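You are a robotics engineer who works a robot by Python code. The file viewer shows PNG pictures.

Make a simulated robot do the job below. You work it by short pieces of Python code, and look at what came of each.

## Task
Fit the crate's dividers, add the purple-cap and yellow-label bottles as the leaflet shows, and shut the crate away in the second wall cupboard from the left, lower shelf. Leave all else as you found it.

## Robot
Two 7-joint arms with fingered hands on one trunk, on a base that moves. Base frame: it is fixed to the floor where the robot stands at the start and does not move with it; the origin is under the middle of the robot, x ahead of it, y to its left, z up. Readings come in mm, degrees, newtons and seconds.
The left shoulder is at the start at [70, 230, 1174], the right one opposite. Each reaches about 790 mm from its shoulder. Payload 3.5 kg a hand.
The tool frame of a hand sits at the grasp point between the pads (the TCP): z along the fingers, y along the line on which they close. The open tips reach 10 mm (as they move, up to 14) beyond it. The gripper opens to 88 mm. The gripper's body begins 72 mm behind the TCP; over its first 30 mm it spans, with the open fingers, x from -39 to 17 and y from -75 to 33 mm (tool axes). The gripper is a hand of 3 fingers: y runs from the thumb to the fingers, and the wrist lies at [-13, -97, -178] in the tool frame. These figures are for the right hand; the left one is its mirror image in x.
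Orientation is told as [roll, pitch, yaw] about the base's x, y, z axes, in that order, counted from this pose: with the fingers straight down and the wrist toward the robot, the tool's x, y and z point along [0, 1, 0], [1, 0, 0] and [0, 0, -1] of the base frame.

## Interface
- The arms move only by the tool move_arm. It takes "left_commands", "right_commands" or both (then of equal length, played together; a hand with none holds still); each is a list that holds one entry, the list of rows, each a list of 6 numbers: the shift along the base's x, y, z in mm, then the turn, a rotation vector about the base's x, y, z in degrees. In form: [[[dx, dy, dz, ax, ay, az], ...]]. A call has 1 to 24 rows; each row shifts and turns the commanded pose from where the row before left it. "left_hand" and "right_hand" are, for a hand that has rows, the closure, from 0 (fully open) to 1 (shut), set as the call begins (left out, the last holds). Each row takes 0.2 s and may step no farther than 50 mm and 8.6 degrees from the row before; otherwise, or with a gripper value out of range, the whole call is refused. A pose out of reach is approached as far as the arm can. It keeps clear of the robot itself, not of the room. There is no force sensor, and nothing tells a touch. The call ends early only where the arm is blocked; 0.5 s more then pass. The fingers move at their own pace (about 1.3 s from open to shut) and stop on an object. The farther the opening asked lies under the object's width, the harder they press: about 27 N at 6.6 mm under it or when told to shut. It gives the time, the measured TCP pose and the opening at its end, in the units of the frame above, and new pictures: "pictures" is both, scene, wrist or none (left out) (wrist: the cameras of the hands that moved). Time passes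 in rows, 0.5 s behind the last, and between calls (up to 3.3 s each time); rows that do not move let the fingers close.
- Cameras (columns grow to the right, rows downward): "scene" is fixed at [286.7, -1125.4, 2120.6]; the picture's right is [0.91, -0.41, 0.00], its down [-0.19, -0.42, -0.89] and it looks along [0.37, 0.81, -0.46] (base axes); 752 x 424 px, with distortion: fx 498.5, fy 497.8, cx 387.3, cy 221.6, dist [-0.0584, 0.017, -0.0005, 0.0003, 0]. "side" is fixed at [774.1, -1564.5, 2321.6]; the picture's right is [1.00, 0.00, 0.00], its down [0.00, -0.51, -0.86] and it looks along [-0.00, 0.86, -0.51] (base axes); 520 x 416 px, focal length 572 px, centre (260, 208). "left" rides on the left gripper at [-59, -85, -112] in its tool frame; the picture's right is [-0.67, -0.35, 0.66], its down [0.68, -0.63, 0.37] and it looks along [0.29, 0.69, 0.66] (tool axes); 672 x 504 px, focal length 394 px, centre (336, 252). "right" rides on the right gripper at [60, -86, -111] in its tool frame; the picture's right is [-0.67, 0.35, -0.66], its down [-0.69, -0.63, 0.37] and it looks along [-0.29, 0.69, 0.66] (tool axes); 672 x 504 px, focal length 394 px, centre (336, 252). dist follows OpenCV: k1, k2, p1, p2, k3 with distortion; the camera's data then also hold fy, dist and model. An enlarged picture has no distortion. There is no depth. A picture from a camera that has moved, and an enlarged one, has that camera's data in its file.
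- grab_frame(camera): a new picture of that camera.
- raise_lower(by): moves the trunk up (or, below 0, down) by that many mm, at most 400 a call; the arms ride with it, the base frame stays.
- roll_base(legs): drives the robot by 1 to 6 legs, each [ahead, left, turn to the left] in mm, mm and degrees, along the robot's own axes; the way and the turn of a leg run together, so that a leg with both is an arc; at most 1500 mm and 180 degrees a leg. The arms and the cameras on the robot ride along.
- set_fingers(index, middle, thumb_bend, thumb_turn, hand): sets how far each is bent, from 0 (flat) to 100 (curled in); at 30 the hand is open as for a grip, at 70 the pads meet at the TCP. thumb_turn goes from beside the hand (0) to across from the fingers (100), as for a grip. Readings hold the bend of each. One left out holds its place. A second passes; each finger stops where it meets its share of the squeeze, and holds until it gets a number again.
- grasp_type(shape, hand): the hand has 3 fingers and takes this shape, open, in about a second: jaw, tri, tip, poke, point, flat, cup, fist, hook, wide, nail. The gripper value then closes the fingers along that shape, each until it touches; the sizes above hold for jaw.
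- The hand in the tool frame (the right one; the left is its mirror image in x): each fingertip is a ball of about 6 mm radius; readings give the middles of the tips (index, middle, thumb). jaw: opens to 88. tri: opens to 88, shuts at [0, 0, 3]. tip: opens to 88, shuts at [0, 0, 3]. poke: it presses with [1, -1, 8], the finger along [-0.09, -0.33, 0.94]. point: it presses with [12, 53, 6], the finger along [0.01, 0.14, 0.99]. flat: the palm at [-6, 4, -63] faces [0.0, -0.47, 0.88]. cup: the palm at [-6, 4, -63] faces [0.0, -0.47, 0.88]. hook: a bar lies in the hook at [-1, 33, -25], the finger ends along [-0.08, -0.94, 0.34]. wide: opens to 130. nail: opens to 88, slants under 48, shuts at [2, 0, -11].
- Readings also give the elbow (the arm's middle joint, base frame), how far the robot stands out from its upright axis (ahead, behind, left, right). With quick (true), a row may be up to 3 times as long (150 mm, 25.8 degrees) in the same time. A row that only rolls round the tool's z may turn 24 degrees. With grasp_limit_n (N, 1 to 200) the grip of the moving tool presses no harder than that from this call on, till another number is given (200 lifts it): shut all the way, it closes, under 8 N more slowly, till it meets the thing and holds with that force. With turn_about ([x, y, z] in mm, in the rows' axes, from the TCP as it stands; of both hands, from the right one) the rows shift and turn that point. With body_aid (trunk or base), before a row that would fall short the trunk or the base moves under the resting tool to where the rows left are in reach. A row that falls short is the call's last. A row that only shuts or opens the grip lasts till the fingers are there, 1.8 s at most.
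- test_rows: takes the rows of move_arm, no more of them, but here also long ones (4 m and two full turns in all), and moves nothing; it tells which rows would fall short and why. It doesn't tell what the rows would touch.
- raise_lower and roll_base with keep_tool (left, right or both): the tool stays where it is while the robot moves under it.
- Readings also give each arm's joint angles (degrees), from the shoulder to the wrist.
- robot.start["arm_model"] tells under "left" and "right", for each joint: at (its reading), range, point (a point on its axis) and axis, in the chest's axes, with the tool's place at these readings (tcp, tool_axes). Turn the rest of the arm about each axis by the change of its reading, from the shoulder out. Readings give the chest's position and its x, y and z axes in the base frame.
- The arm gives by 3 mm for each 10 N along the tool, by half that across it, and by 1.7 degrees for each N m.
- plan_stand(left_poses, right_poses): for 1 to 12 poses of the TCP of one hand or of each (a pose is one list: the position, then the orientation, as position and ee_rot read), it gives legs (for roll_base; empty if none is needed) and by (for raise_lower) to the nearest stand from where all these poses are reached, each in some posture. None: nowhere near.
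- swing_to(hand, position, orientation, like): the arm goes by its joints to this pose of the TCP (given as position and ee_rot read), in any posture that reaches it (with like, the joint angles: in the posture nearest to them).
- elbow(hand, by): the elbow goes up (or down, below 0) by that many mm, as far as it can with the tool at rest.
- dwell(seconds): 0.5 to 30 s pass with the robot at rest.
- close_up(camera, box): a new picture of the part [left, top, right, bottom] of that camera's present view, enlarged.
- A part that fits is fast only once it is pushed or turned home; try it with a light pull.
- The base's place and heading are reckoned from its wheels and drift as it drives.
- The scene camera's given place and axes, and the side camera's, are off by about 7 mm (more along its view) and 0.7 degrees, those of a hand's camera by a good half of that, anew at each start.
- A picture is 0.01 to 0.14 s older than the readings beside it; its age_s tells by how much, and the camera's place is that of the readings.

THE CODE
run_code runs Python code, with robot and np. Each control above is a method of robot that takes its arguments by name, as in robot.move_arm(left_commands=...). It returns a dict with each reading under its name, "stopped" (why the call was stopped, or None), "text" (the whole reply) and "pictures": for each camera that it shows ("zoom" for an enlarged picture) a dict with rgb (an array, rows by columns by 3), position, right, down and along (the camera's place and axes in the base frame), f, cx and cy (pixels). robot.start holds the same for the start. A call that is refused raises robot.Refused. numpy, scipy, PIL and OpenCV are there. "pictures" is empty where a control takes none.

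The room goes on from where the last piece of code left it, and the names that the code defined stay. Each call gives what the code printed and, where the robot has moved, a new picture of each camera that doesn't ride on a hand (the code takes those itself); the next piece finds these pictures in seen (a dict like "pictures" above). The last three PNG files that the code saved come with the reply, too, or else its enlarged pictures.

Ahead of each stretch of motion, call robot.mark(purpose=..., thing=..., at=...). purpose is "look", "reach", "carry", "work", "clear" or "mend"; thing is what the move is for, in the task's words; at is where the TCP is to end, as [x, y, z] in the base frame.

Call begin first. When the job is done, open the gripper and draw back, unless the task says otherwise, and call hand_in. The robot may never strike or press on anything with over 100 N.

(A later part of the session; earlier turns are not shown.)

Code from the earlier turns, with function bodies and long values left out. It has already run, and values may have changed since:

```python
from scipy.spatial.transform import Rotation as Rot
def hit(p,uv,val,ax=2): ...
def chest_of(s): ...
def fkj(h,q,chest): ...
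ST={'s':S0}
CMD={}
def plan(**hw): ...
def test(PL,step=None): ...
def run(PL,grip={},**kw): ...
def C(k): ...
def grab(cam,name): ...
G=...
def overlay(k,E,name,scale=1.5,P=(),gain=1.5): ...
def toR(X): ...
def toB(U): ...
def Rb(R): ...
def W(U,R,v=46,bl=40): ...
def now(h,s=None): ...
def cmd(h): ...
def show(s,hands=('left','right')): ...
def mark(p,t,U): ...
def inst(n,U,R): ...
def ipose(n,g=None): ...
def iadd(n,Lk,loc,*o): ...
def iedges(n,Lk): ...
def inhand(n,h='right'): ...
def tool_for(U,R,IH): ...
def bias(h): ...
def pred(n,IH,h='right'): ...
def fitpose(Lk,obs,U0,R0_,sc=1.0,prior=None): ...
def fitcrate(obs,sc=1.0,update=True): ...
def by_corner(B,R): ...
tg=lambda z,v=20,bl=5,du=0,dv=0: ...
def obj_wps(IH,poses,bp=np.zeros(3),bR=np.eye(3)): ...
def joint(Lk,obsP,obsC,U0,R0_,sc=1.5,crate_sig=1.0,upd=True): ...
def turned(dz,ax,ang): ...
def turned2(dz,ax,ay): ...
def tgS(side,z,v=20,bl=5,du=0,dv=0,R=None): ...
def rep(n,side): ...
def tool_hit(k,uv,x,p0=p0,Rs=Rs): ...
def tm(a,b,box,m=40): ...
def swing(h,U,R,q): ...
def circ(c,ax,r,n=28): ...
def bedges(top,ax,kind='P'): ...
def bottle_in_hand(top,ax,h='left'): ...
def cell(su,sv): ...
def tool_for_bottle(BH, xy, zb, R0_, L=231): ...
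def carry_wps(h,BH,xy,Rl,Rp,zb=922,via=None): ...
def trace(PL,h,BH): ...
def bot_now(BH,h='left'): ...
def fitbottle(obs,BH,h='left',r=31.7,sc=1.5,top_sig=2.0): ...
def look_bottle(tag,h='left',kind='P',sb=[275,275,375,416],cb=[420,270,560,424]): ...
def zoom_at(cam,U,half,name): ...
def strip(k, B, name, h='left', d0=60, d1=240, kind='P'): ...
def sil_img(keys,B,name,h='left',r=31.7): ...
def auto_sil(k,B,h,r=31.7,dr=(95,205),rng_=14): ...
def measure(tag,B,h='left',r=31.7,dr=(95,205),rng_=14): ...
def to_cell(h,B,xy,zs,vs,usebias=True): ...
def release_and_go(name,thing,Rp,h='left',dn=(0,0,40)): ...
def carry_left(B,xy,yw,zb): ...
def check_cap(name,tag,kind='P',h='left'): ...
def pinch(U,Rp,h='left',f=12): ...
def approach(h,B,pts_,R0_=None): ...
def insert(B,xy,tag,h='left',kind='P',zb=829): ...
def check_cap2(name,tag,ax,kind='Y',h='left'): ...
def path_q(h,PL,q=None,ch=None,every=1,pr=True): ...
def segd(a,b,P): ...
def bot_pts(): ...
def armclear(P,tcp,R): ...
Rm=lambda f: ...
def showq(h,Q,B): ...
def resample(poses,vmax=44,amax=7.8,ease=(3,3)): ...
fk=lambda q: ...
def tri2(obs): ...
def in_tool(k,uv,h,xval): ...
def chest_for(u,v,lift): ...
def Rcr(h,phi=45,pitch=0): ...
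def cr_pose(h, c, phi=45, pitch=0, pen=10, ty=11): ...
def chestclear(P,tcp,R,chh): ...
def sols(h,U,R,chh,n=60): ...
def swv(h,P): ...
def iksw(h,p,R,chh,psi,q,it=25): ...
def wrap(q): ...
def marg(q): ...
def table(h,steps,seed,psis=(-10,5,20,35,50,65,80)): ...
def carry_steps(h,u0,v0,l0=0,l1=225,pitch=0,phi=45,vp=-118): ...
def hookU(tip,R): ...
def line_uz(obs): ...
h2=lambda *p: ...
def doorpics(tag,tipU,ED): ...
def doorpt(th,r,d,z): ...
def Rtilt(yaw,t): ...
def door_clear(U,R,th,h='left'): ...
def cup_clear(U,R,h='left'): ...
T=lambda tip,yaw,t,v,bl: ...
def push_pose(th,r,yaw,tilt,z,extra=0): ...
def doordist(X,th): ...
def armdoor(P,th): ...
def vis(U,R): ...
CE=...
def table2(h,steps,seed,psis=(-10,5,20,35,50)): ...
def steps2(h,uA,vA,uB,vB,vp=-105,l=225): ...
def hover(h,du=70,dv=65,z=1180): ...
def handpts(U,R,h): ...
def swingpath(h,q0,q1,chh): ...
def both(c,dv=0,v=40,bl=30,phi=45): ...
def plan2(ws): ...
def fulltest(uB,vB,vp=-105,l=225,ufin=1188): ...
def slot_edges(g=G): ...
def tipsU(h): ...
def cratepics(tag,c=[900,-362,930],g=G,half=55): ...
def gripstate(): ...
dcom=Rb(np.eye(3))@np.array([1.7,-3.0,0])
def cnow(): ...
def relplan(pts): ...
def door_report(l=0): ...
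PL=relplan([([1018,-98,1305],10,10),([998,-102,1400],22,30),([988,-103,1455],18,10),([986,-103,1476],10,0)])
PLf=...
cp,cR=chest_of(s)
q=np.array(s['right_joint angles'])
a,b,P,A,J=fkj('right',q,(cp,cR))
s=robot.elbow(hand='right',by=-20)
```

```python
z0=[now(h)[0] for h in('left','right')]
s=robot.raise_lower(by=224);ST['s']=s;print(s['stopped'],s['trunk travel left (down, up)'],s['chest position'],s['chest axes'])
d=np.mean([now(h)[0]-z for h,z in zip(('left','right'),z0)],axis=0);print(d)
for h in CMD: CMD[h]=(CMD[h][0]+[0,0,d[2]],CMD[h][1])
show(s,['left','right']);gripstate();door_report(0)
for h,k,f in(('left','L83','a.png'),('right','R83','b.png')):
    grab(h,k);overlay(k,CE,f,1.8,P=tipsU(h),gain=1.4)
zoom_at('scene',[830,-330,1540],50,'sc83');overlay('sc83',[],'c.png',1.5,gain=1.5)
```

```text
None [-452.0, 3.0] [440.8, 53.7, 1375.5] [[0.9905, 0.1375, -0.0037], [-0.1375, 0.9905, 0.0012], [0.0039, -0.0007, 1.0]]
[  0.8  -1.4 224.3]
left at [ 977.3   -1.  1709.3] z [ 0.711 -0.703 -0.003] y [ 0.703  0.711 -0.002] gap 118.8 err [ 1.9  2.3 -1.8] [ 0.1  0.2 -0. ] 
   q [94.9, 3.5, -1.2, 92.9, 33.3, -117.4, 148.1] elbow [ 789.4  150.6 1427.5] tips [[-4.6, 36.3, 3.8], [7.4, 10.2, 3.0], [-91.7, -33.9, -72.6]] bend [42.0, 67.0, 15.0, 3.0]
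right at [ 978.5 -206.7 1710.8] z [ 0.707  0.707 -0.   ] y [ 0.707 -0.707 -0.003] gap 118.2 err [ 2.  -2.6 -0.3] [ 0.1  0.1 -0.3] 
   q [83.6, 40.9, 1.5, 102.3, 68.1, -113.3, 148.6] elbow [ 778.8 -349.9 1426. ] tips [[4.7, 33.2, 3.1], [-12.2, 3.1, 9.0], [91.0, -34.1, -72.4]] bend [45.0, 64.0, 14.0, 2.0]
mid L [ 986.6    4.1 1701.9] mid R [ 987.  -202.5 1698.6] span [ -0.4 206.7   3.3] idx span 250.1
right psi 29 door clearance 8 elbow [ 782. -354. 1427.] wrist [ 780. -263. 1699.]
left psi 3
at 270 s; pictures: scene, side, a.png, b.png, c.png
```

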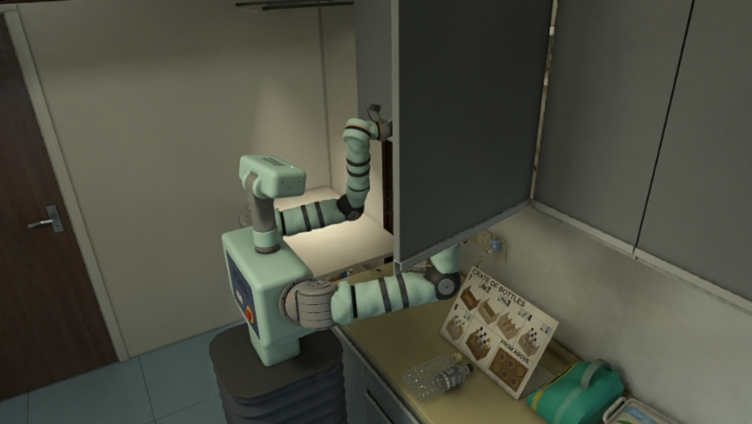

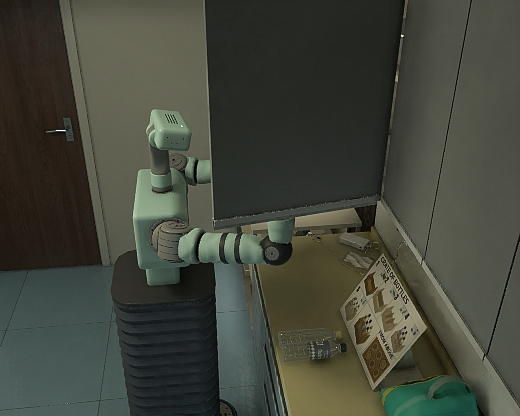

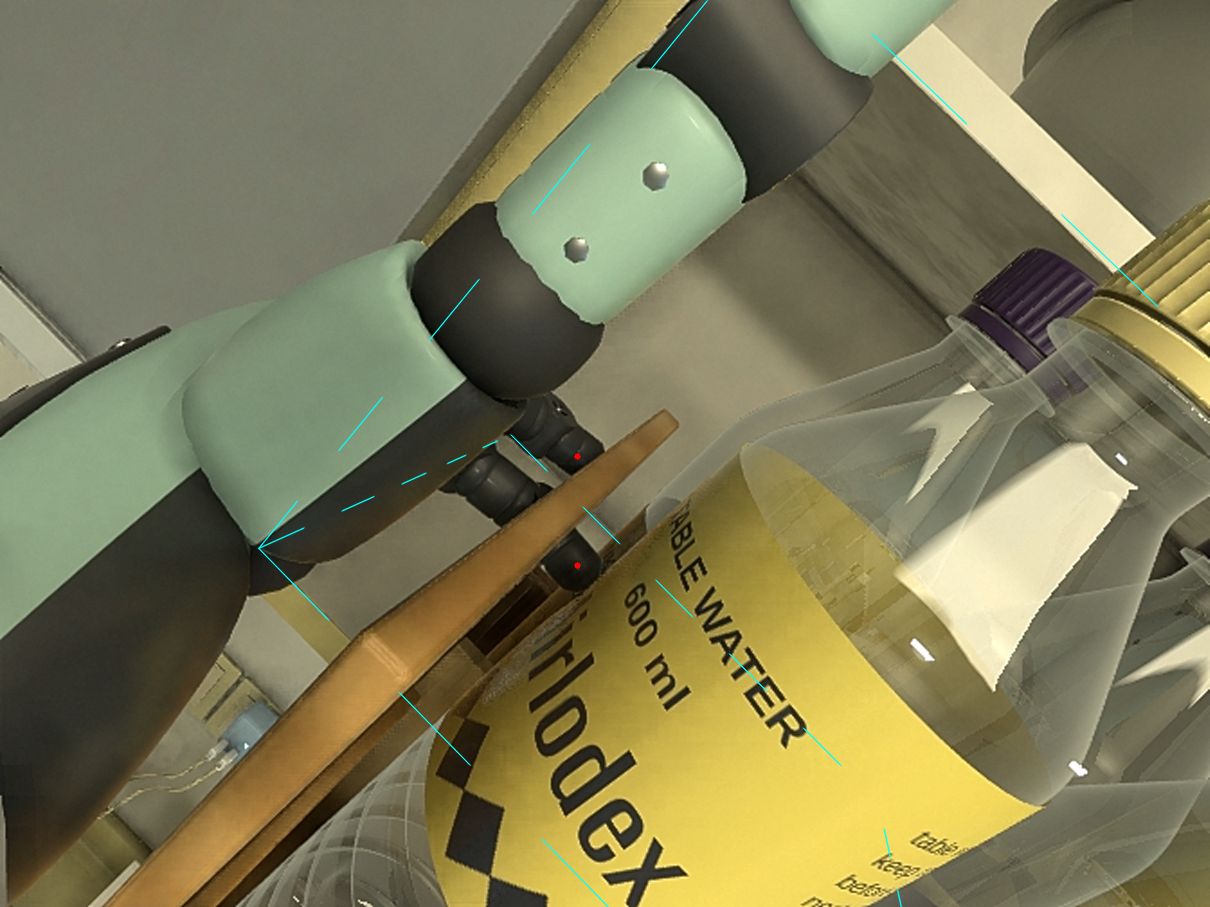

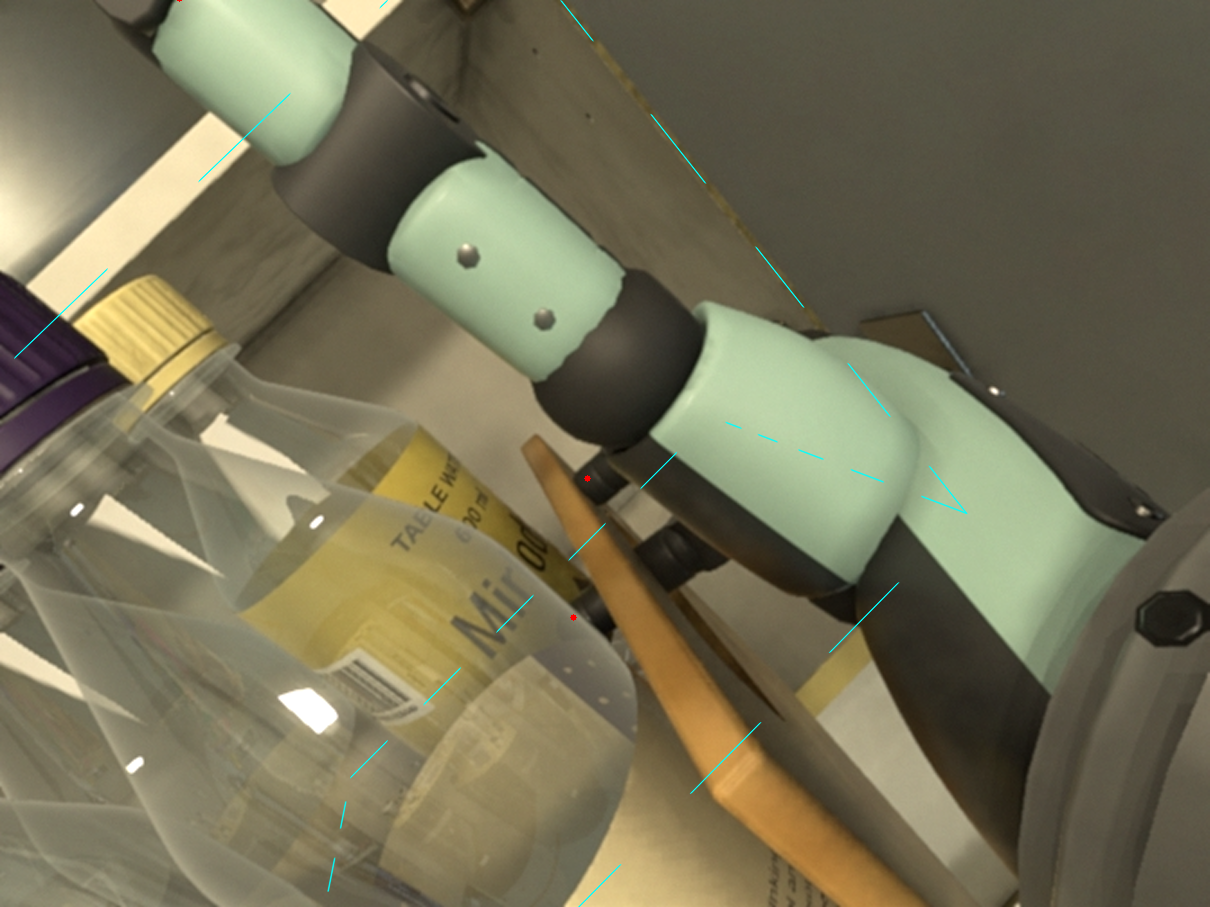

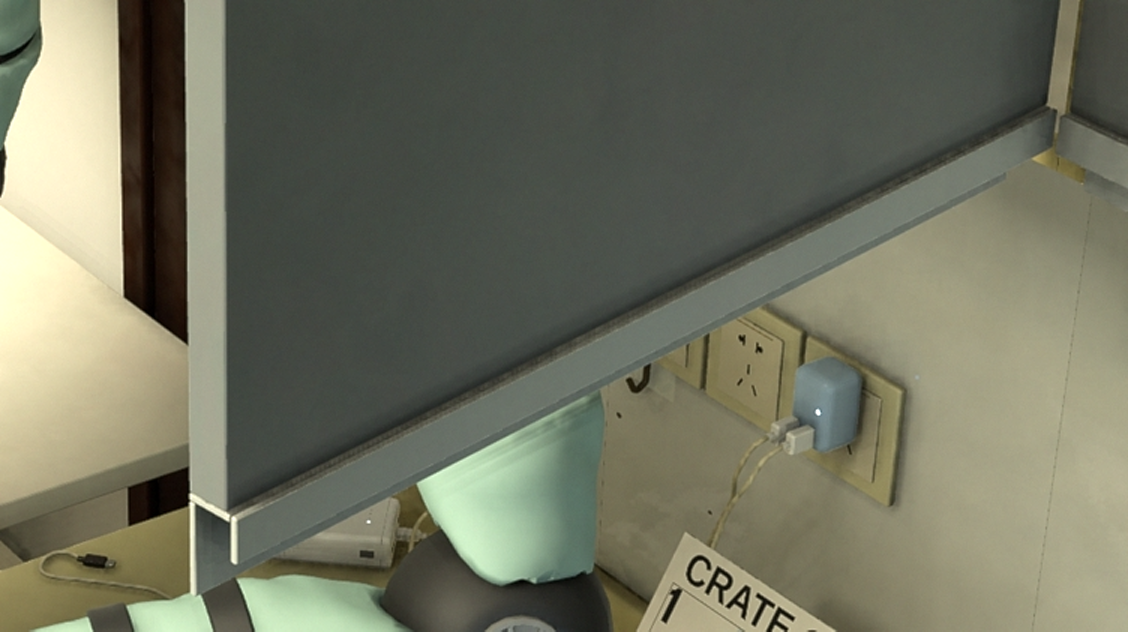

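```python
s=ST['s'];cp,cR=chest_of(s);baseU=toR(np.r_[s['robot x, y, heading'][:2],0]);print(baseU,toR(cp))
def ikq3(h,p,R,chh,q,q3=1.5):
    q=np.array(q,float)
    for k in range(60):
        a,b,P,A,J=fkj(h,q,chh);e=np.r_[p-a,3*np.degrees(Rot.from_matrix(R@b.T).as_rotvec()),3*(q3-q[2])]
        if np.linalg.norm(e)<.2: break
        JJ=np.vstack([J,3*np.eye(7)[2]]);dq=JJ.T@np.linalg.solve(JJ@JJ.T+.01*np.eye(7),e);q=q+dq*min(1,20/np.abs(dq).max())
    return q,np.linalg.norm(e),P
c0=cnow();print(c0)
for du,dvv in[(60,0),(60,40),(70,60),(80,80),(90,60)]:
    chh=(toB(toR(cp)+[du,dvv,0]),cR);print('base shift',du,dvv)
    for c in([987,-99,1700],[1060,-99,1700],[1125,-99,1698],[1192,-99,1695],[1192,-99,1668]):
        row=[]
        for h in('right','left'):
            U=now(h)[0]+np.array(c)-c0;q,e,P=ikq3(h,toB(U),CMD[h][1],chh,s[h+'_joint angles'])
            row.append('%s m%3d q4 %3d q2 %3d q7 %3d chest%4d door%4d e%d'%(h[0],marg(q),q[3],q[1],q[6],chestclear(P,toB(U),CMD[h][1],chh),armdoor(P,100),e))
        print('  ',c,' | '.join(row))
```

```text
[466.7  -0.1   0. ] [ 445.8   -3.4 1375.5]
[ 986.8  -99.2 1700.2]
base shift 60 0
   [987, -99, 1700] r m 10 q4 111 q2  46 q7 161 chest 120 door -14 e0 | l m 18 q4 102 q2  -2 q7 153 chest  30 door 361 e0
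   [1060, -99, 1700] r m 27 q4  99 q2  39 q7 144 chest 110 door   0 e0 | l m 24 q4  90 q2   1 q7 142 chest  37 door 348 e0
   [1125, -99, 1698] r m 40 q4  85 q2  35 q7 131 chest 102 door   9 e0 | l m 27 q4  75 q2   4 q7 136 chest  41 door 337 e0
   [1192, -99, 1695] r m 53 q4  67 q2  31 q7 118 chest  93 door  18 e0 | l m 29 q4  55 q2   6 q7 129 chest  40 door 327 e0
   [1192, -99, 1668] r m 51 q4  72 q2  31 q7 120 chest  96 door  16 e0 | l m 27 q4  61 q2   4 q7 130 chest  43 door 327 e0
base shift 60 40
   [987, -99, 1700] r m 15 q4 110 q2  57 q7 156 chest 136 door -16 e0 | l m 14 q4  97 q2  -8 q7 149 chest  17 door 361 e0
   [1060, -99, 1700] r m 30 q4  97 q2  47 q7 141 chest 123 door   2 e0 | l m 19 q4  85 q2  -3 q7 142 chest  26 door 348 e0
   [1125, -99, 1698] r m 43 q4  84 q2  41 q7 128 chest 113 door  15 e0 | l m 22 q4  70 q2   0 q7 137 chest  30 door 337 e0
   [1192, -99, 1695] r m 56 q4  65 q2  36 q7 115 chest 102 door  24 e0 | l m 25 q4  47 q2   2 q7 132 chest  29 door 327 e0
   [1192, -99, 1668] r m 54 q4  71 q2  36 q7 117 chest 105 door  23 e0 | l m 24 q4  54 q2   1 q7 132 chest  32 door 327 e0
base shift 70 60
   [987, -99, 1700] r m 16 q4 110 q2  64 q7 155 chest 146 door -20 e0 | l m 11 q4  96 q2 -11 q7 150 chest  10 door 361 e0
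   [1060, -99, 1700] r m 30 q4  98 q2  52 q7 141 chest 131 door   0 e0 | l m 16 q4  83 q2  -6 q7 143 chest  19 door 348 e0
   [1125, -99, 1698] r m 42 q4  85 q2  45 q7 129 chest 119 door  15 e0 | l m 20 q4  69 q2  -2 q7 138 chest  25 door 337 e0
   [1192, -99, 1695] r m 56 q4  67 q2  39 q7 115 chest 108 door  24 e0 | l m 23 q4  47 q2   0 q7 134 chest  24 door 327 e0
   [1192, -99, 1668] r m 54 q4  73 q2  39 q7 117 chest 111 door  24 e0 | l m 21 q4  54 q2  -1 q7 134 chest  27 door 327 e0
base shift 80 80
   [987, -99, 1700] r m 18 q4 110 q2  72 q7 153 chest 156 door -23 e0 | l m  8 q4  94 q2 -14 q7 150 chest   3 door 361 e0
   [1060, -99, 1700] r m 30 q4  99 q2  58 q7 141 chest 139 door   0 e0 | l m 13 q4  82 q2  -9 q7 144 chest  13 door 348 e0
   [1125, -99, 1698] r m 42 q4  86 q2  49 q7 129 chest 126 door  16 e0 | l m 17 q4  68 q2  -5 q7 140 chest  19 door 337 e0
   [1192, -99, 1695] r m 56 q4  69 q2  42 q7 115 chest 113 door  24 e0 | l m 21 q4  46 q2  -1 q7 136 chest  19 door 327 e0
   [1192, -99, 1668] r m 54 q4  74 q2  43 q7 117 chest 117 door  24 e0 | l m 19 q4  54 q2  -3 q7 136 chest  22 door 327 e0
base shift 90 60
   [987, -99, 1700] r m 13 q4 113 q2  68 q7 158 chest 150 door -29 e0 | l m  9 q4  99 q2 -13 q7 152 chest   6 door 361 e0
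   [1060, -99, 1700] r m 26 q4 102 q2  55 q7 145 chest 135 door  -8 e0 | l m 15 q4  87 q2  -7 q7 145 chest  17 door 348 e0
   [1125, -99, 1698] r m 38 q4  89 q2  47 q7 133 chest 123 door   7 e0 | l m 19 q4  74 q2  -3 q7 140 chest  23 door 337 e0
   [1192, -99, 1695] r m 52 q4  73 q2  41 q7 119 chest 111 door  22 e0 | l m 22 q4  55 q2   0 q7 135 chest  26 door 327 e0
   [1192, -99, 1668] r m 50 q4  79 q2  41 q7 121 chest 115 door  18 e0 | l m 20 q4  61 q2  -2 q7 135 chest  27 door 327 e0
at 270 s; pictures: none, as the robot has not moved
```

```python
chh=(cp,cR)
for c in([987,-99,1700],[1060,-99,1700],[1125,-99,1697],[1190,-99,1692],[1190,-99,1664]):
    row=[]
    for h in('right','left'):
        U=now(h)[0]+np.array(c)-c0;q,e,P=ikq3(h,toB(U),CMD[h][1],chh,s[h+'_joint angles'])
        row.append('%s m%3d q4 %3d q2 %3d q7 %3d chest%4d door%4d e%d'%(h[0],marg(q),q[3],q[1],q[6],chestclear(P,toB(U),CMD[h][1],chh),armdoor(P,100),e))
    print('  ',c,' | '.join(row))
test(relplan([([1125,-101,1698],20,10),([1190,-101,1692],14,4),([1190,-101,1664],8,0)]))
print('left side',hit(C('L82'),np.array((462,103))/1.6,1091.5,0),'right',hit(C('R82'),np.array((595,118))/1.6,1091.5,0))
print('upper shelf edge',hit(C('L83'),np.array((1000,156))/1.8,1111,0),hit(C('R83'),np.array((150,232))/1.8,1111,0))
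print('left panel outer edge',hit(C('L83'),np.array((560,60))/1.8,1091.5,0))
```

```text
[987, -99, 1700] r m 24 q4 101 q2  40 q7 147 chest 112 door   7 e0 | l m 23 q4  92 q2   0 q7 144 chest  36 door 361 e0
   [1060, -99, 1700] r m 39 q4  86 q2  35 q7 132 chest 102 door  18 e0 | l m 27 q4  76 q2   4 q7 136 chest  41 door 348 e0
   [1125, -99, 1697] r m 51 q4  69 q2  31 q7 120 chest  94 door  28 e0 | l m 29 q4  57 q2   6 q7 130 chest  41 door 337 e0
   [1190, -99, 1692] r m 41 q4  43 q2  29 q7 105 chest  83 door  25 e0 | l m  8 q4  10 q2   8 q7 121 chest  29 door 328 e0
   [1190, -99, 1664] r m 50 q4  52 q2  28 q7 108 chest  87 door  25 e0 | l m 30 q4  34 q2   7 q7 124 chest  37 door 328 e0
17 rows: every row is in reach
left fingertips at the last pose, as now bent (base frame): [[1193.0, 175.0, 1679.0], [1176.0, 155.0, 1666.0], [1089.0, 166.0, 1765.0]]
right fingertips at the last pose, as now bent (base frame): [[1223.0, -67.0, 1679.0], [1203.0, -44.0, 1663.0], [1124.0, -87.0, 1766.0]]
left side [1091.5  124.8 1533.6] right [1091.5 -335.3 1534.9]
upper shelf edge [1111.    -3.1 1855.6] [1111.  -180.3 1854.9]
left panel outer edge [1091.5  124.9 1780.6]
at 270 s; pictures: scene, side
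```

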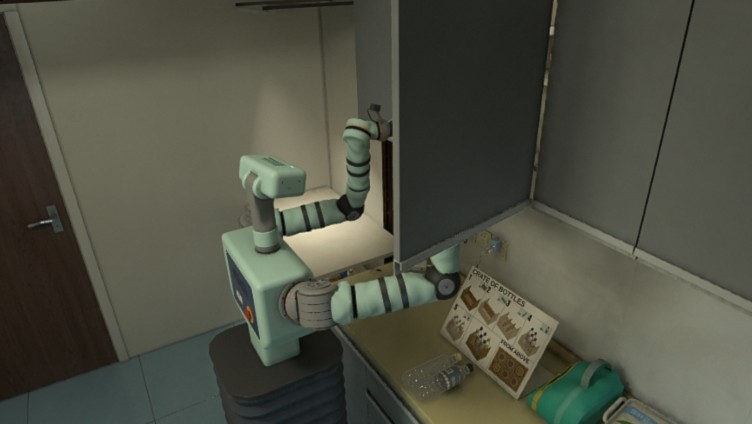

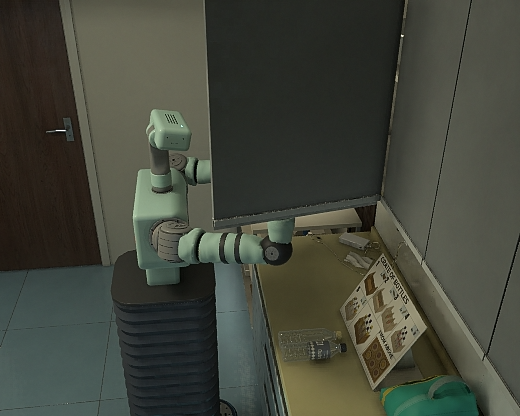

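```python
mark('carry','crate',now('right')[0]+np.array([1200,-100,1668])-cnow())
PL=relplan([([1005,-99,1700],9,5),([1110,-100,1698],19,10),([1136,-100,1697],9,0)])
if test(PL):
    s=run(PL);gripstate();door_report(0)
    for h,k,f in(('left','L84','a.png'),('right','R84','b.png')):
        grab(h,k);overlay(k,CE,f,1.8,P=tipsU(h),gain=1.5)
```

```text
12 rows: every row is in reach
left fingertips at the last pose, as now bent (base frame): [[1139.0, 169.0, 1712.0], [1122.0, 149.0, 1699.0], [1035.0, 160.0, 1798.0]]
right fingertips at the last pose, as now bent (base frame): [[1170.0, -73.0, 1712.0], [1149.0, -50.0, 1696.0], [1070.0, -93.0, 1799.0]]
left at [1125.8   -2.5 1706.5] z [ 0.711 -0.703 -0.003] y [ 0.703  0.711 -0.002] gap 120.7 err [ 1.2  1.6 -1.4] [ 0.1  0.2 -0. ] 
   q [101.6, 11.8, -8.7, 54.8, 25.0, -74.9, 136.1] elbow [ 786.1  176.  1474.2] tips [[-3.8, 37.0, 5.0], [8.9, 10.9, 3.5], [-91.7, -33.9, -72.6]] bend [41.0, 66.0, 15.0, 3.0]
right at [1127.6 -206.4 1706.3] z [ 0.707  0.707 -0.   ] y [ 0.707 -0.707 -0.003] gap 117.9 err [ 1.9 -1.4 -1.6] [ 0.1  0.1 -0.3] 
   q [89.6, 35.4, -4.5, 67.5, 49.5, -76.8, 122.4] elbow [ 788.9 -315.  1450.5] tips [[4.7, 33.2, 3.1], [-12.1, 1.6, 9.2], [91.0, -34.1, -72.4]] bend [46.0, 64.0, 14.0, 2.0]
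mid L [1135.9    2.8 1697.6] mid R [1135.2 -201.  1694.2] span [  0.7 203.8   3.4] idx span 248.0
right psi 28 door clearance 20 elbow [ 792. -316. 1450.] wrist [ 930. -263. 1697.]
left psi 20
at 273 s; pictures: scene, side, a.png, b.png
```

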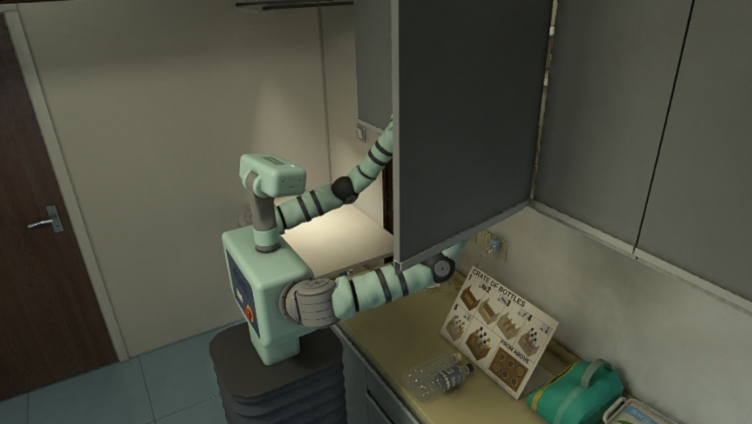

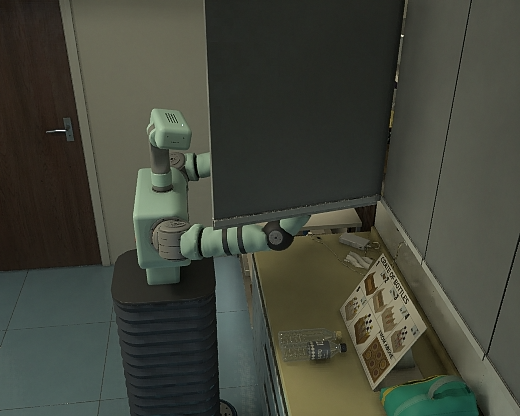

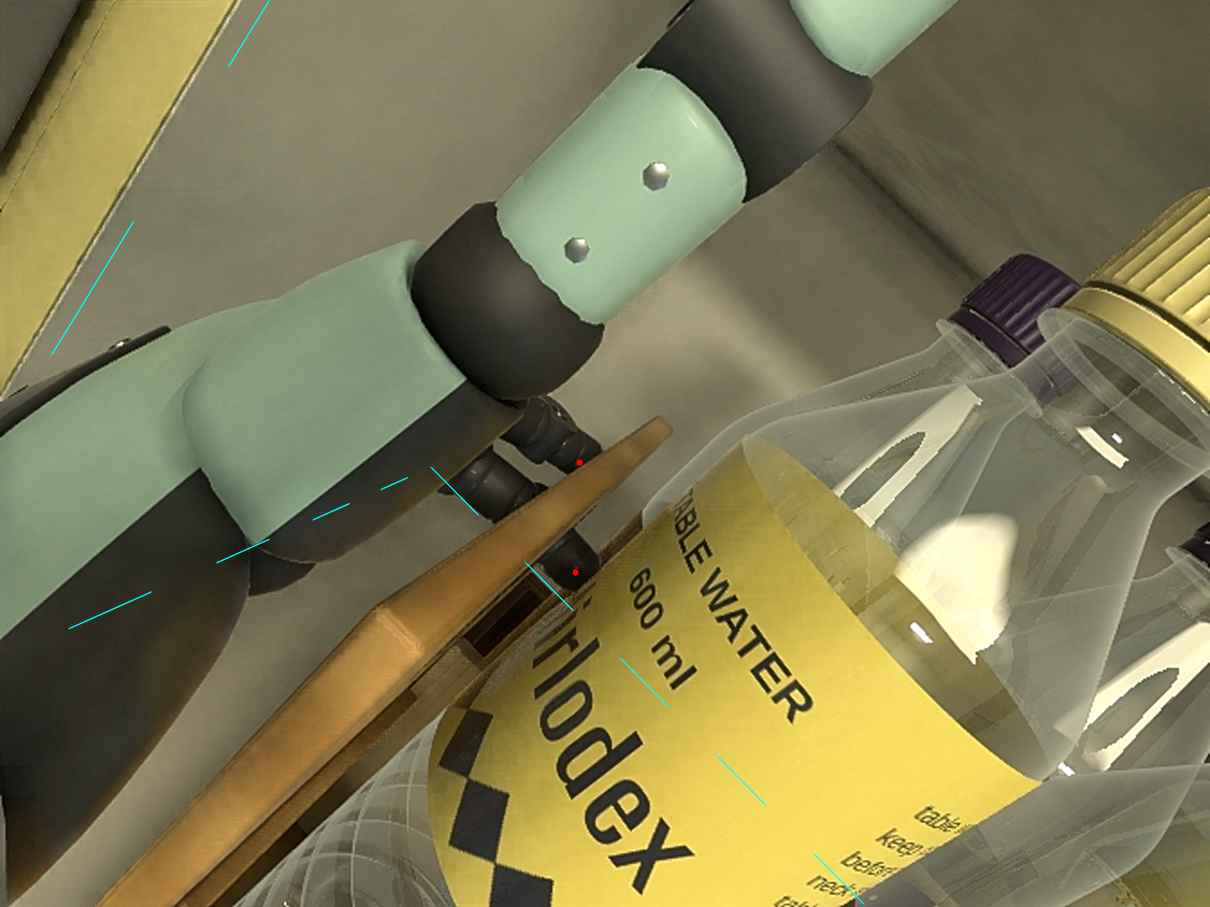

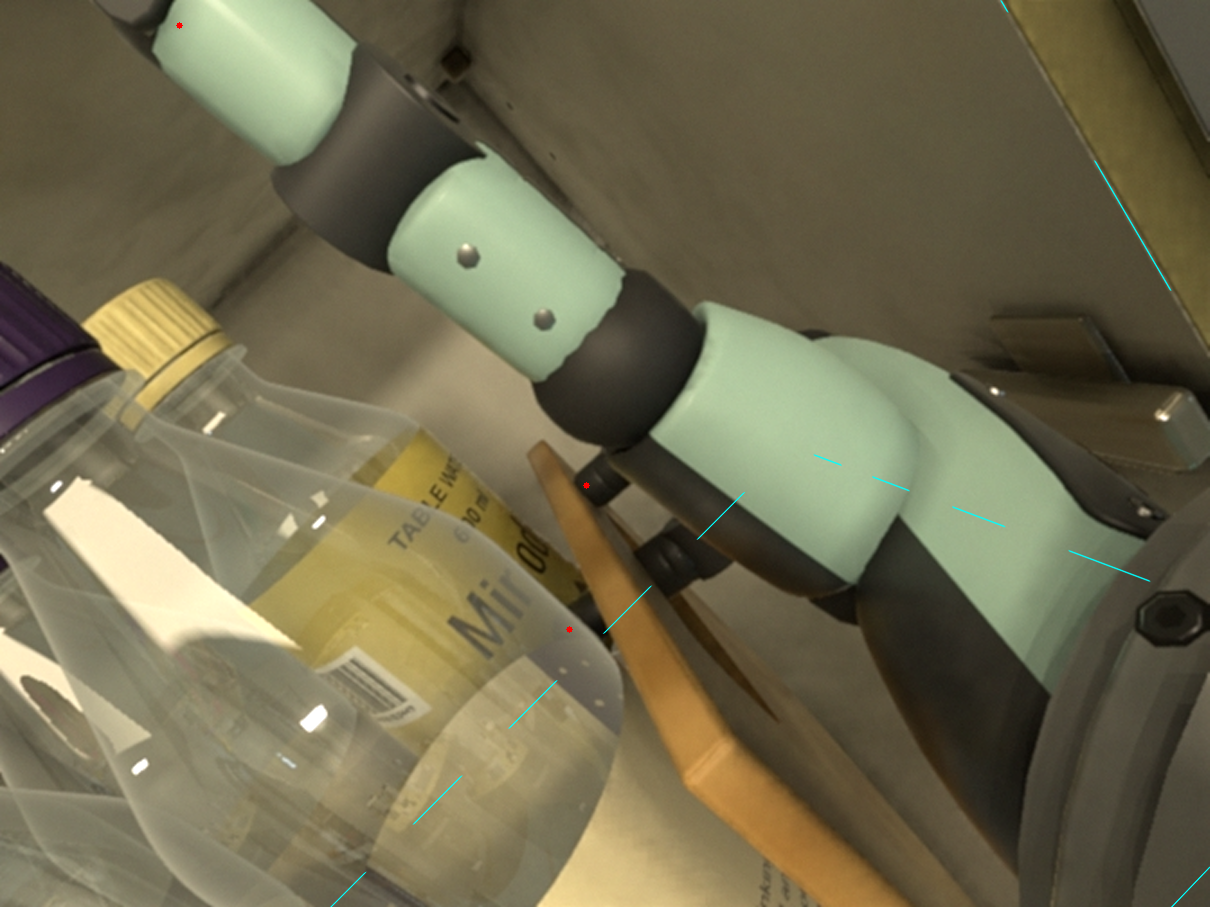

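```python
PL=relplan([([1165,-96,1689],10,8),([1188,-95,1682],8,4),([1194,-95,1676],5,2),([1195,-95,1665],4,0)])
if test(PL):
    s=run(PL);gripstate();door_report(0)
    cc=cnow();g=dict(G);g.update(cu=cc[0]-5,cv=cc[1],z0=1553.)
    for h,k,f in(('left','L85','a.png'),('right','R85','b.png')):
        grab(h,k);overlay(k,CE+slot_edges(g),f,1.8,P=tipsU(h),gain=1.6)
```

```text
12 rows: every row is in reach
left fingertips at the last pose, as now bent (base frame): [[1199.0, 181.0, 1680.0], [1181.0, 160.0, 1668.0], [1094.0, 172.0, 1767.0]]
right fingertips at the last pose, as now bent (base frame): [[1228.0, -61.0, 1681.0], [1206.0, -37.0, 1665.0], [1129.0, -81.0, 1768.0]]
left at [1185.1    3.  1678. ] z [ 0.713 -0.701  0.002] y [0.701 0.713 0.002] gap 120.8 err [1.  2.9 1. ] [ 0.  -0.1  0.2] 
   q [106.7, 11.3, -12.1, 31.8, 20.5, -52.7, 129.8] elbow [ 777.3  165.6 1500.4] tips [[-3.8, 37.0, 5.0], [8.9, 9.9, 3.2], [-91.7, -33.9, -72.6]] bend [40.0, 66.0, 15.0, 3.0]
right at [1184.7 -200.4 1678.6] z [ 0.707  0.707 -0.   ] y [ 0.707 -0.707  0.002] gap 117.4 err [-0.5  0.4  1.6] [-0.1 -0.1 -0.3] 
   q [92.1, 32.2, -6.9, 51.3, 44.7, -60.4, 112.5] elbow [ 790.7 -293.4 1458.3] tips [[5.9, 34.3, 2.4], [-11.1, -2.7, 7.3], [91.0, -34.1, -72.4]] bend [45.0, 70.0, 14.0, 2.0]
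mid L [1194.4    7.8 1669.1] mid R [1187.9 -193.3 1667.5] span [  6.4 201.1   1.6] idx span 248.8
right psi 28 door clearance 31 elbow [ 794. -295. 1459.] wrist [ 987. -258. 1668.]
left psi 26
at 276 s; pictures: scene, side, a.png, b.png
```

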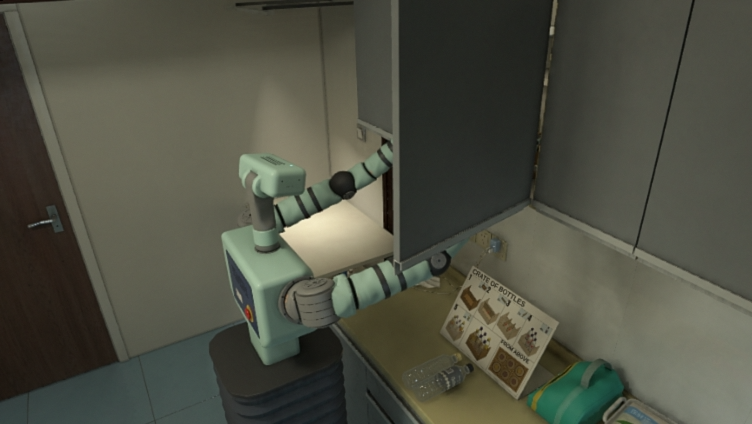

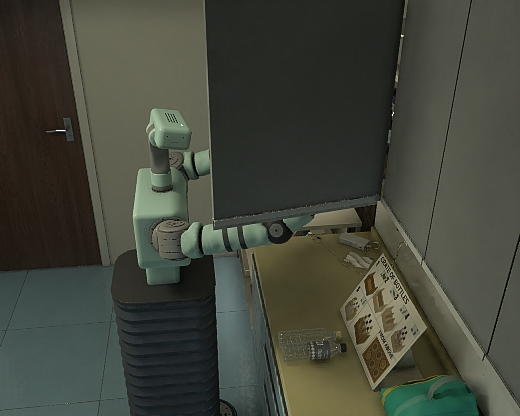

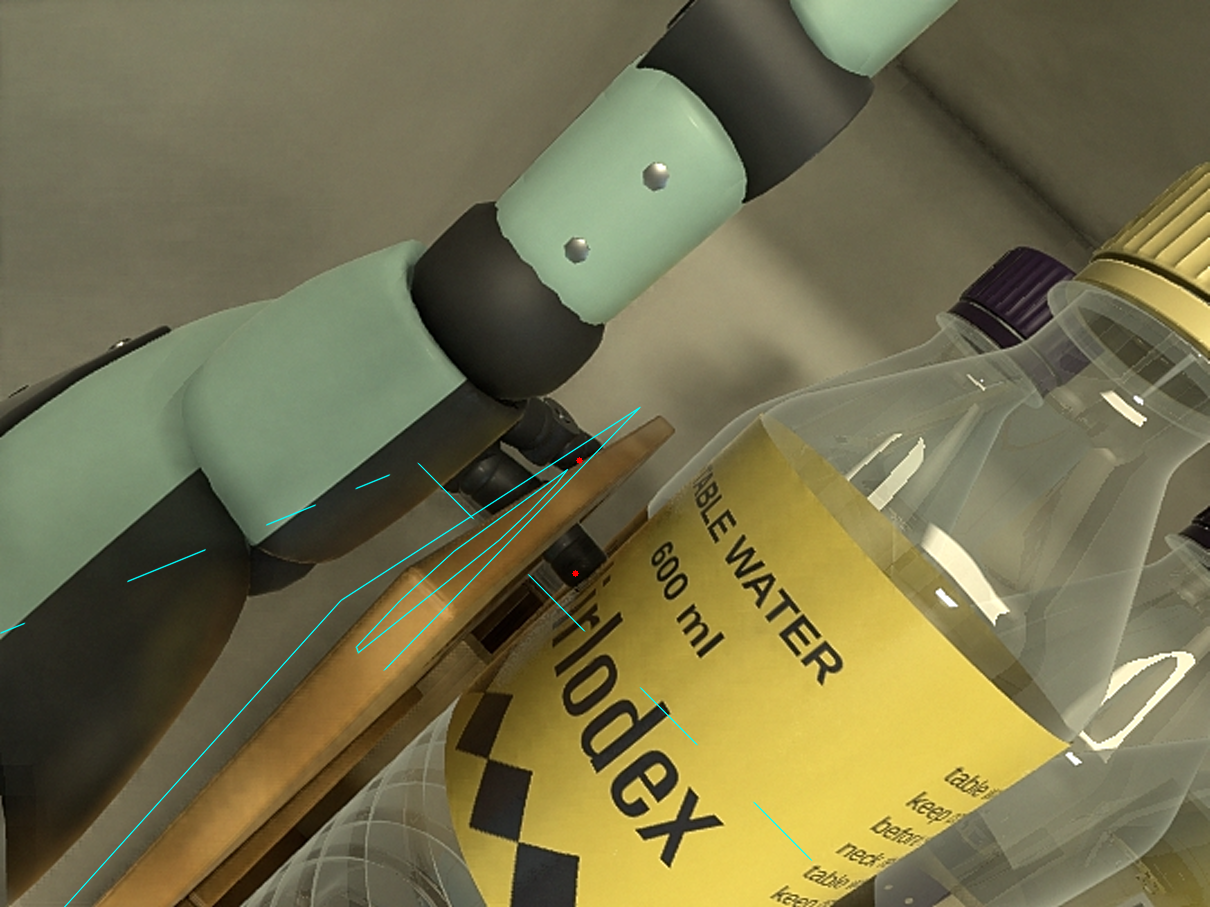

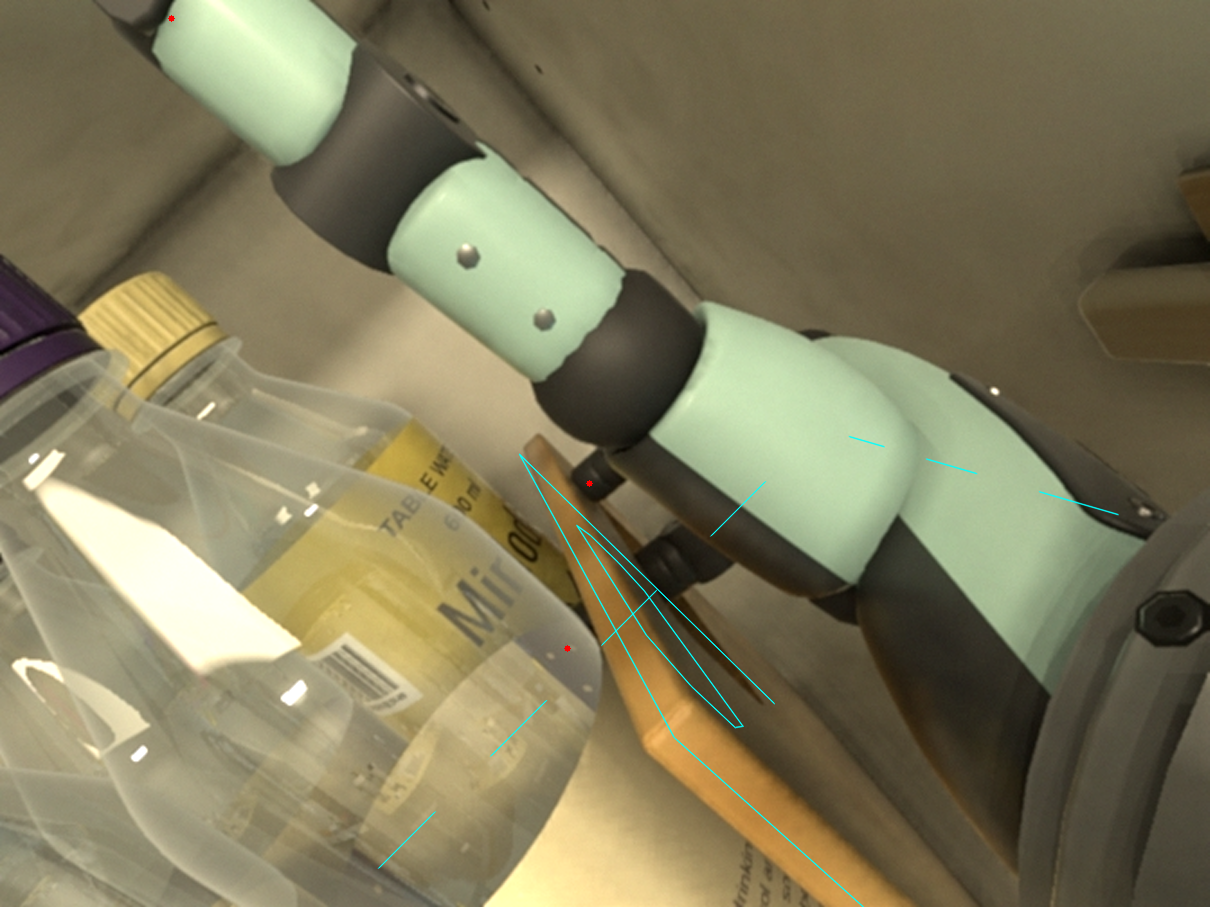

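```python
for k,ps in(('L85',[(413,567),(657,416)]),('R85',[(690,697),(538,434)])): print(k,[hit(C(k),np.array(p)/1.8,1691,2) for p in ps])
mark('clear','crate',now('right')[0]+[-210,-8,0])
PL=plan(left=[W(cmd('left')[0]+[0,8,-4],cmd('left')[1],4)],right=[W(cmd('right')[0]+[0,-10,-4],cmd('right')[1],4)])
if test(PL):
    s=run(PL)
    for h in('right','left'):
        s=robot.set_fingers(index=40,middle=34,hand=h);ST['s']=s
    show(s,['left','right']);gripstate()
    for h,k,f in(('left','L86','a.png'),('right','R86','b.png')):
        grab(h,k);overlay(k,[],f,1.6,P=tipsU(h),gain=1.6)
```

```text
L85 [array([1118.3,   25.9, 1691. ]), array([1276.8,   21. , 1691. ])]
R85 [array([1107.9, -215.9, 1691. ]), array([1268.8, -221.6, 1691. ])]
4 rows: every row is in reach
left fingertips at the last pose, as now bent (base frame): [[1197.0, 189.0, 1676.0], [1180.0, 168.0, 1664.0], [1092.0, 180.0, 1763.0]]
right fingertips at the last pose, as now bent (base frame): [[1230.0, -71.0, 1679.0], [1203.0, -46.0, 1662.0], [1130.0, -91.0, 1764.0]]
left at [1182.4    8.6 1672. ] z [ 0.71  -0.705 -0.003] y [0.705 0.71  0.   ] gap 119.6 err [-1.7  0.5 -1. ] [ 0.1  0.1 -0.1] 
   q [103.5, 12.1, -11.3, 37.6, 21.4, -55.9, 129.9] elbow [ 784.   171.5 1484.8] tips [[-1.3, 30.1, 5.7], [6.9, 2.4, 0.8], [-91.7, -33.9, -72.6]] bend [46.0, 72.0, 15.0, 3.0]
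right at [1186.5 -209.1 1672.3] z [ 0.702  0.712 -0.002] y [ 0.712 -0.702 -0.   ] gap 115.2 err [ 1.4  1.7 -0.7] [-0.1  0.1  0.1] 
   q [91.0, 32.9, -6.4, 51.9, 46.0, -60.4, 111.3] elbow [ 792.2 -298.1 1455. ] tips [[6.4, 27.9, 3.3], [-10.1, -2.3, 8.2], [91.0, -34.1, -72.4]] bend [50.0, 69.0, 14.0, 2.0]
left at [1181.9    7.7 1671. ] z [ 0.708 -0.706 -0.002] y [0.706 0.708 0.002] gap 123.0 err [-2.2 -0.3 -2. ] [ 0.1  0.  -0.2] 
   q [103.5, 12.0, -11.3, 37.5, 21.4, -55.7, 129.8] elbow [ 784.   171.5 1484.8] tips [[-5.1, 42.2, 3.7], [8.2, 23.0, 4.8], [-91.7, -33.9, -72.6]] bend [36.0, 53.0, 15.0, 3.0]
right at [1185.2 -210.2 1672.7] z [ 0.702  0.712 -0.   ] y [ 0.712 -0.702  0.   ] gap 120.6 err [ 0.1  0.7 -0.3] [-0.   0.   0.1] 
   q [91.0, 32.9, -6.4, 51.9, 46.0, -60.4, 111.3] elbow [ 792.2 -298.1 1455. ] tips [[5.5, 38.8, 2.7], [-8.5, 25.4, 6.6], [91.0, -34.1, -72.4]] bend [40.0, 51.0, 14.0, 2.0]
mid L [1201.5   20.7 1662.8] mid R [1207.9 -223.3 1664.2] span [ -6.4 244.   -1.4] idx span 270.5
at 281 s; pictures: scene, side, a.png, b.png
```

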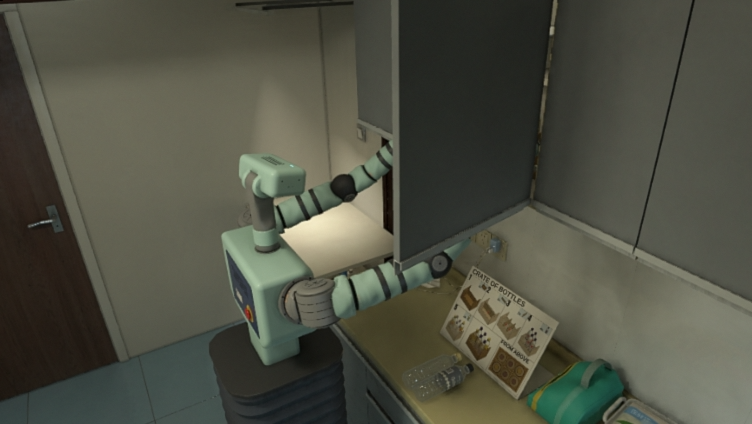

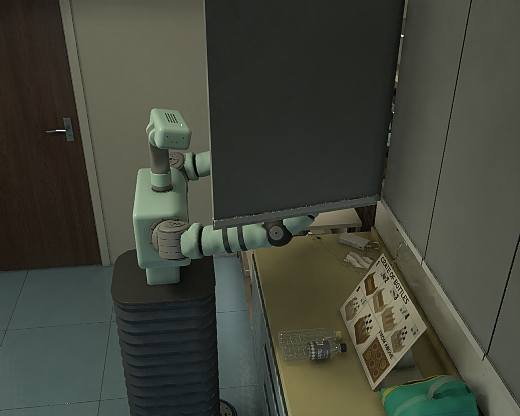

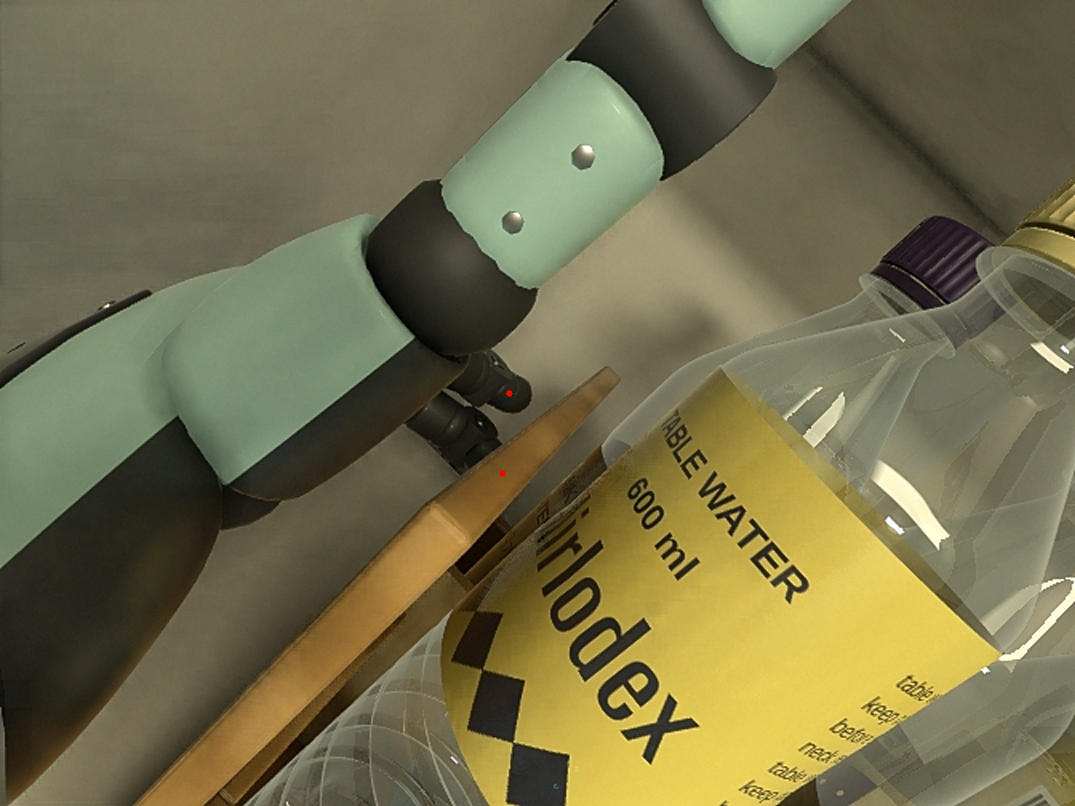

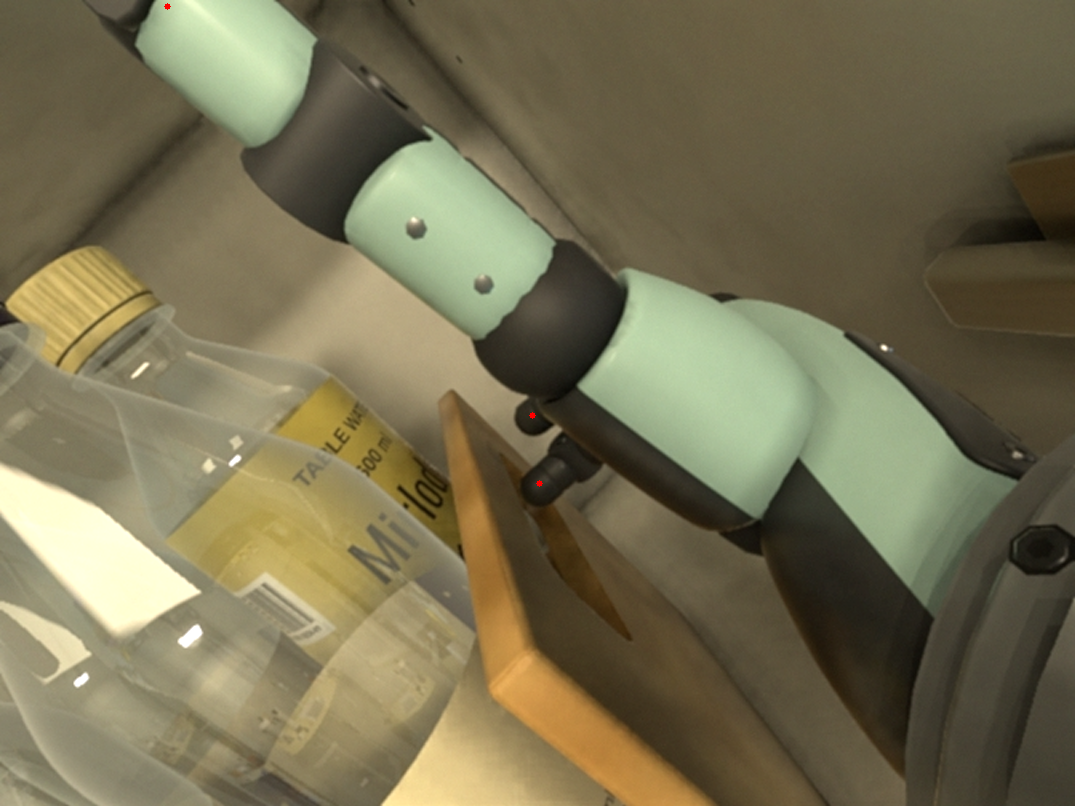

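```python
s=robot.dwell(seconds=1.2);ST['s']=s;show(s,['left','right']);gripstate()
for h,k,f in(('left','L87','a.png'),('right','R87','b.png')):
    grab(h,k);overlay(k,[],f,1.4,P=tipsU(h),gain=1.6)
```

```text
left at [1182.     7.8 1670.9] z [ 0.708 -0.706 -0.002] y [0.706 0.708 0.002] gap 125.6 err [-2.1 -0.2 -2.1] [ 0.1  0.  -0.2] 
   q [103.5, 12.0, -11.3, 37.5, 21.4, -55.7, 129.8] elbow [ 784.   171.5 1484.8] tips [[-6.3, 50.8, 2.0], [9.6, 45.1, 4.5], [-91.7, -33.9, -72.6]] bend [29.0, 35.0, 15.0, 3.0]
right at [1185.3 -210.1 1672.7] z [ 0.702  0.712 -0.   ] y [ 0.712 -0.702  0.   ] gap 120.6 err [ 0.2  0.8 -0.3] [-0.   0.   0.1] 
   q [91.0, 32.9, -6.4, 51.9, 46.0, -60.3, 111.3] elbow [ 792.2 -298.1 1455. ] tips [[5.5, 38.8, 2.7], [-9.1, 43.6, 3.5], [91.0, -34.1, -72.4]] bend [40.0, 35.0, 14.0, 2.0]
mid L [1217.    36.6 1661.4] mid R [1218.8 -238.2 1663.6] span [ -1.7 274.8  -2.2] idx span 277.8
at 282 s; pictures: scene, side, a.png, b.png
```

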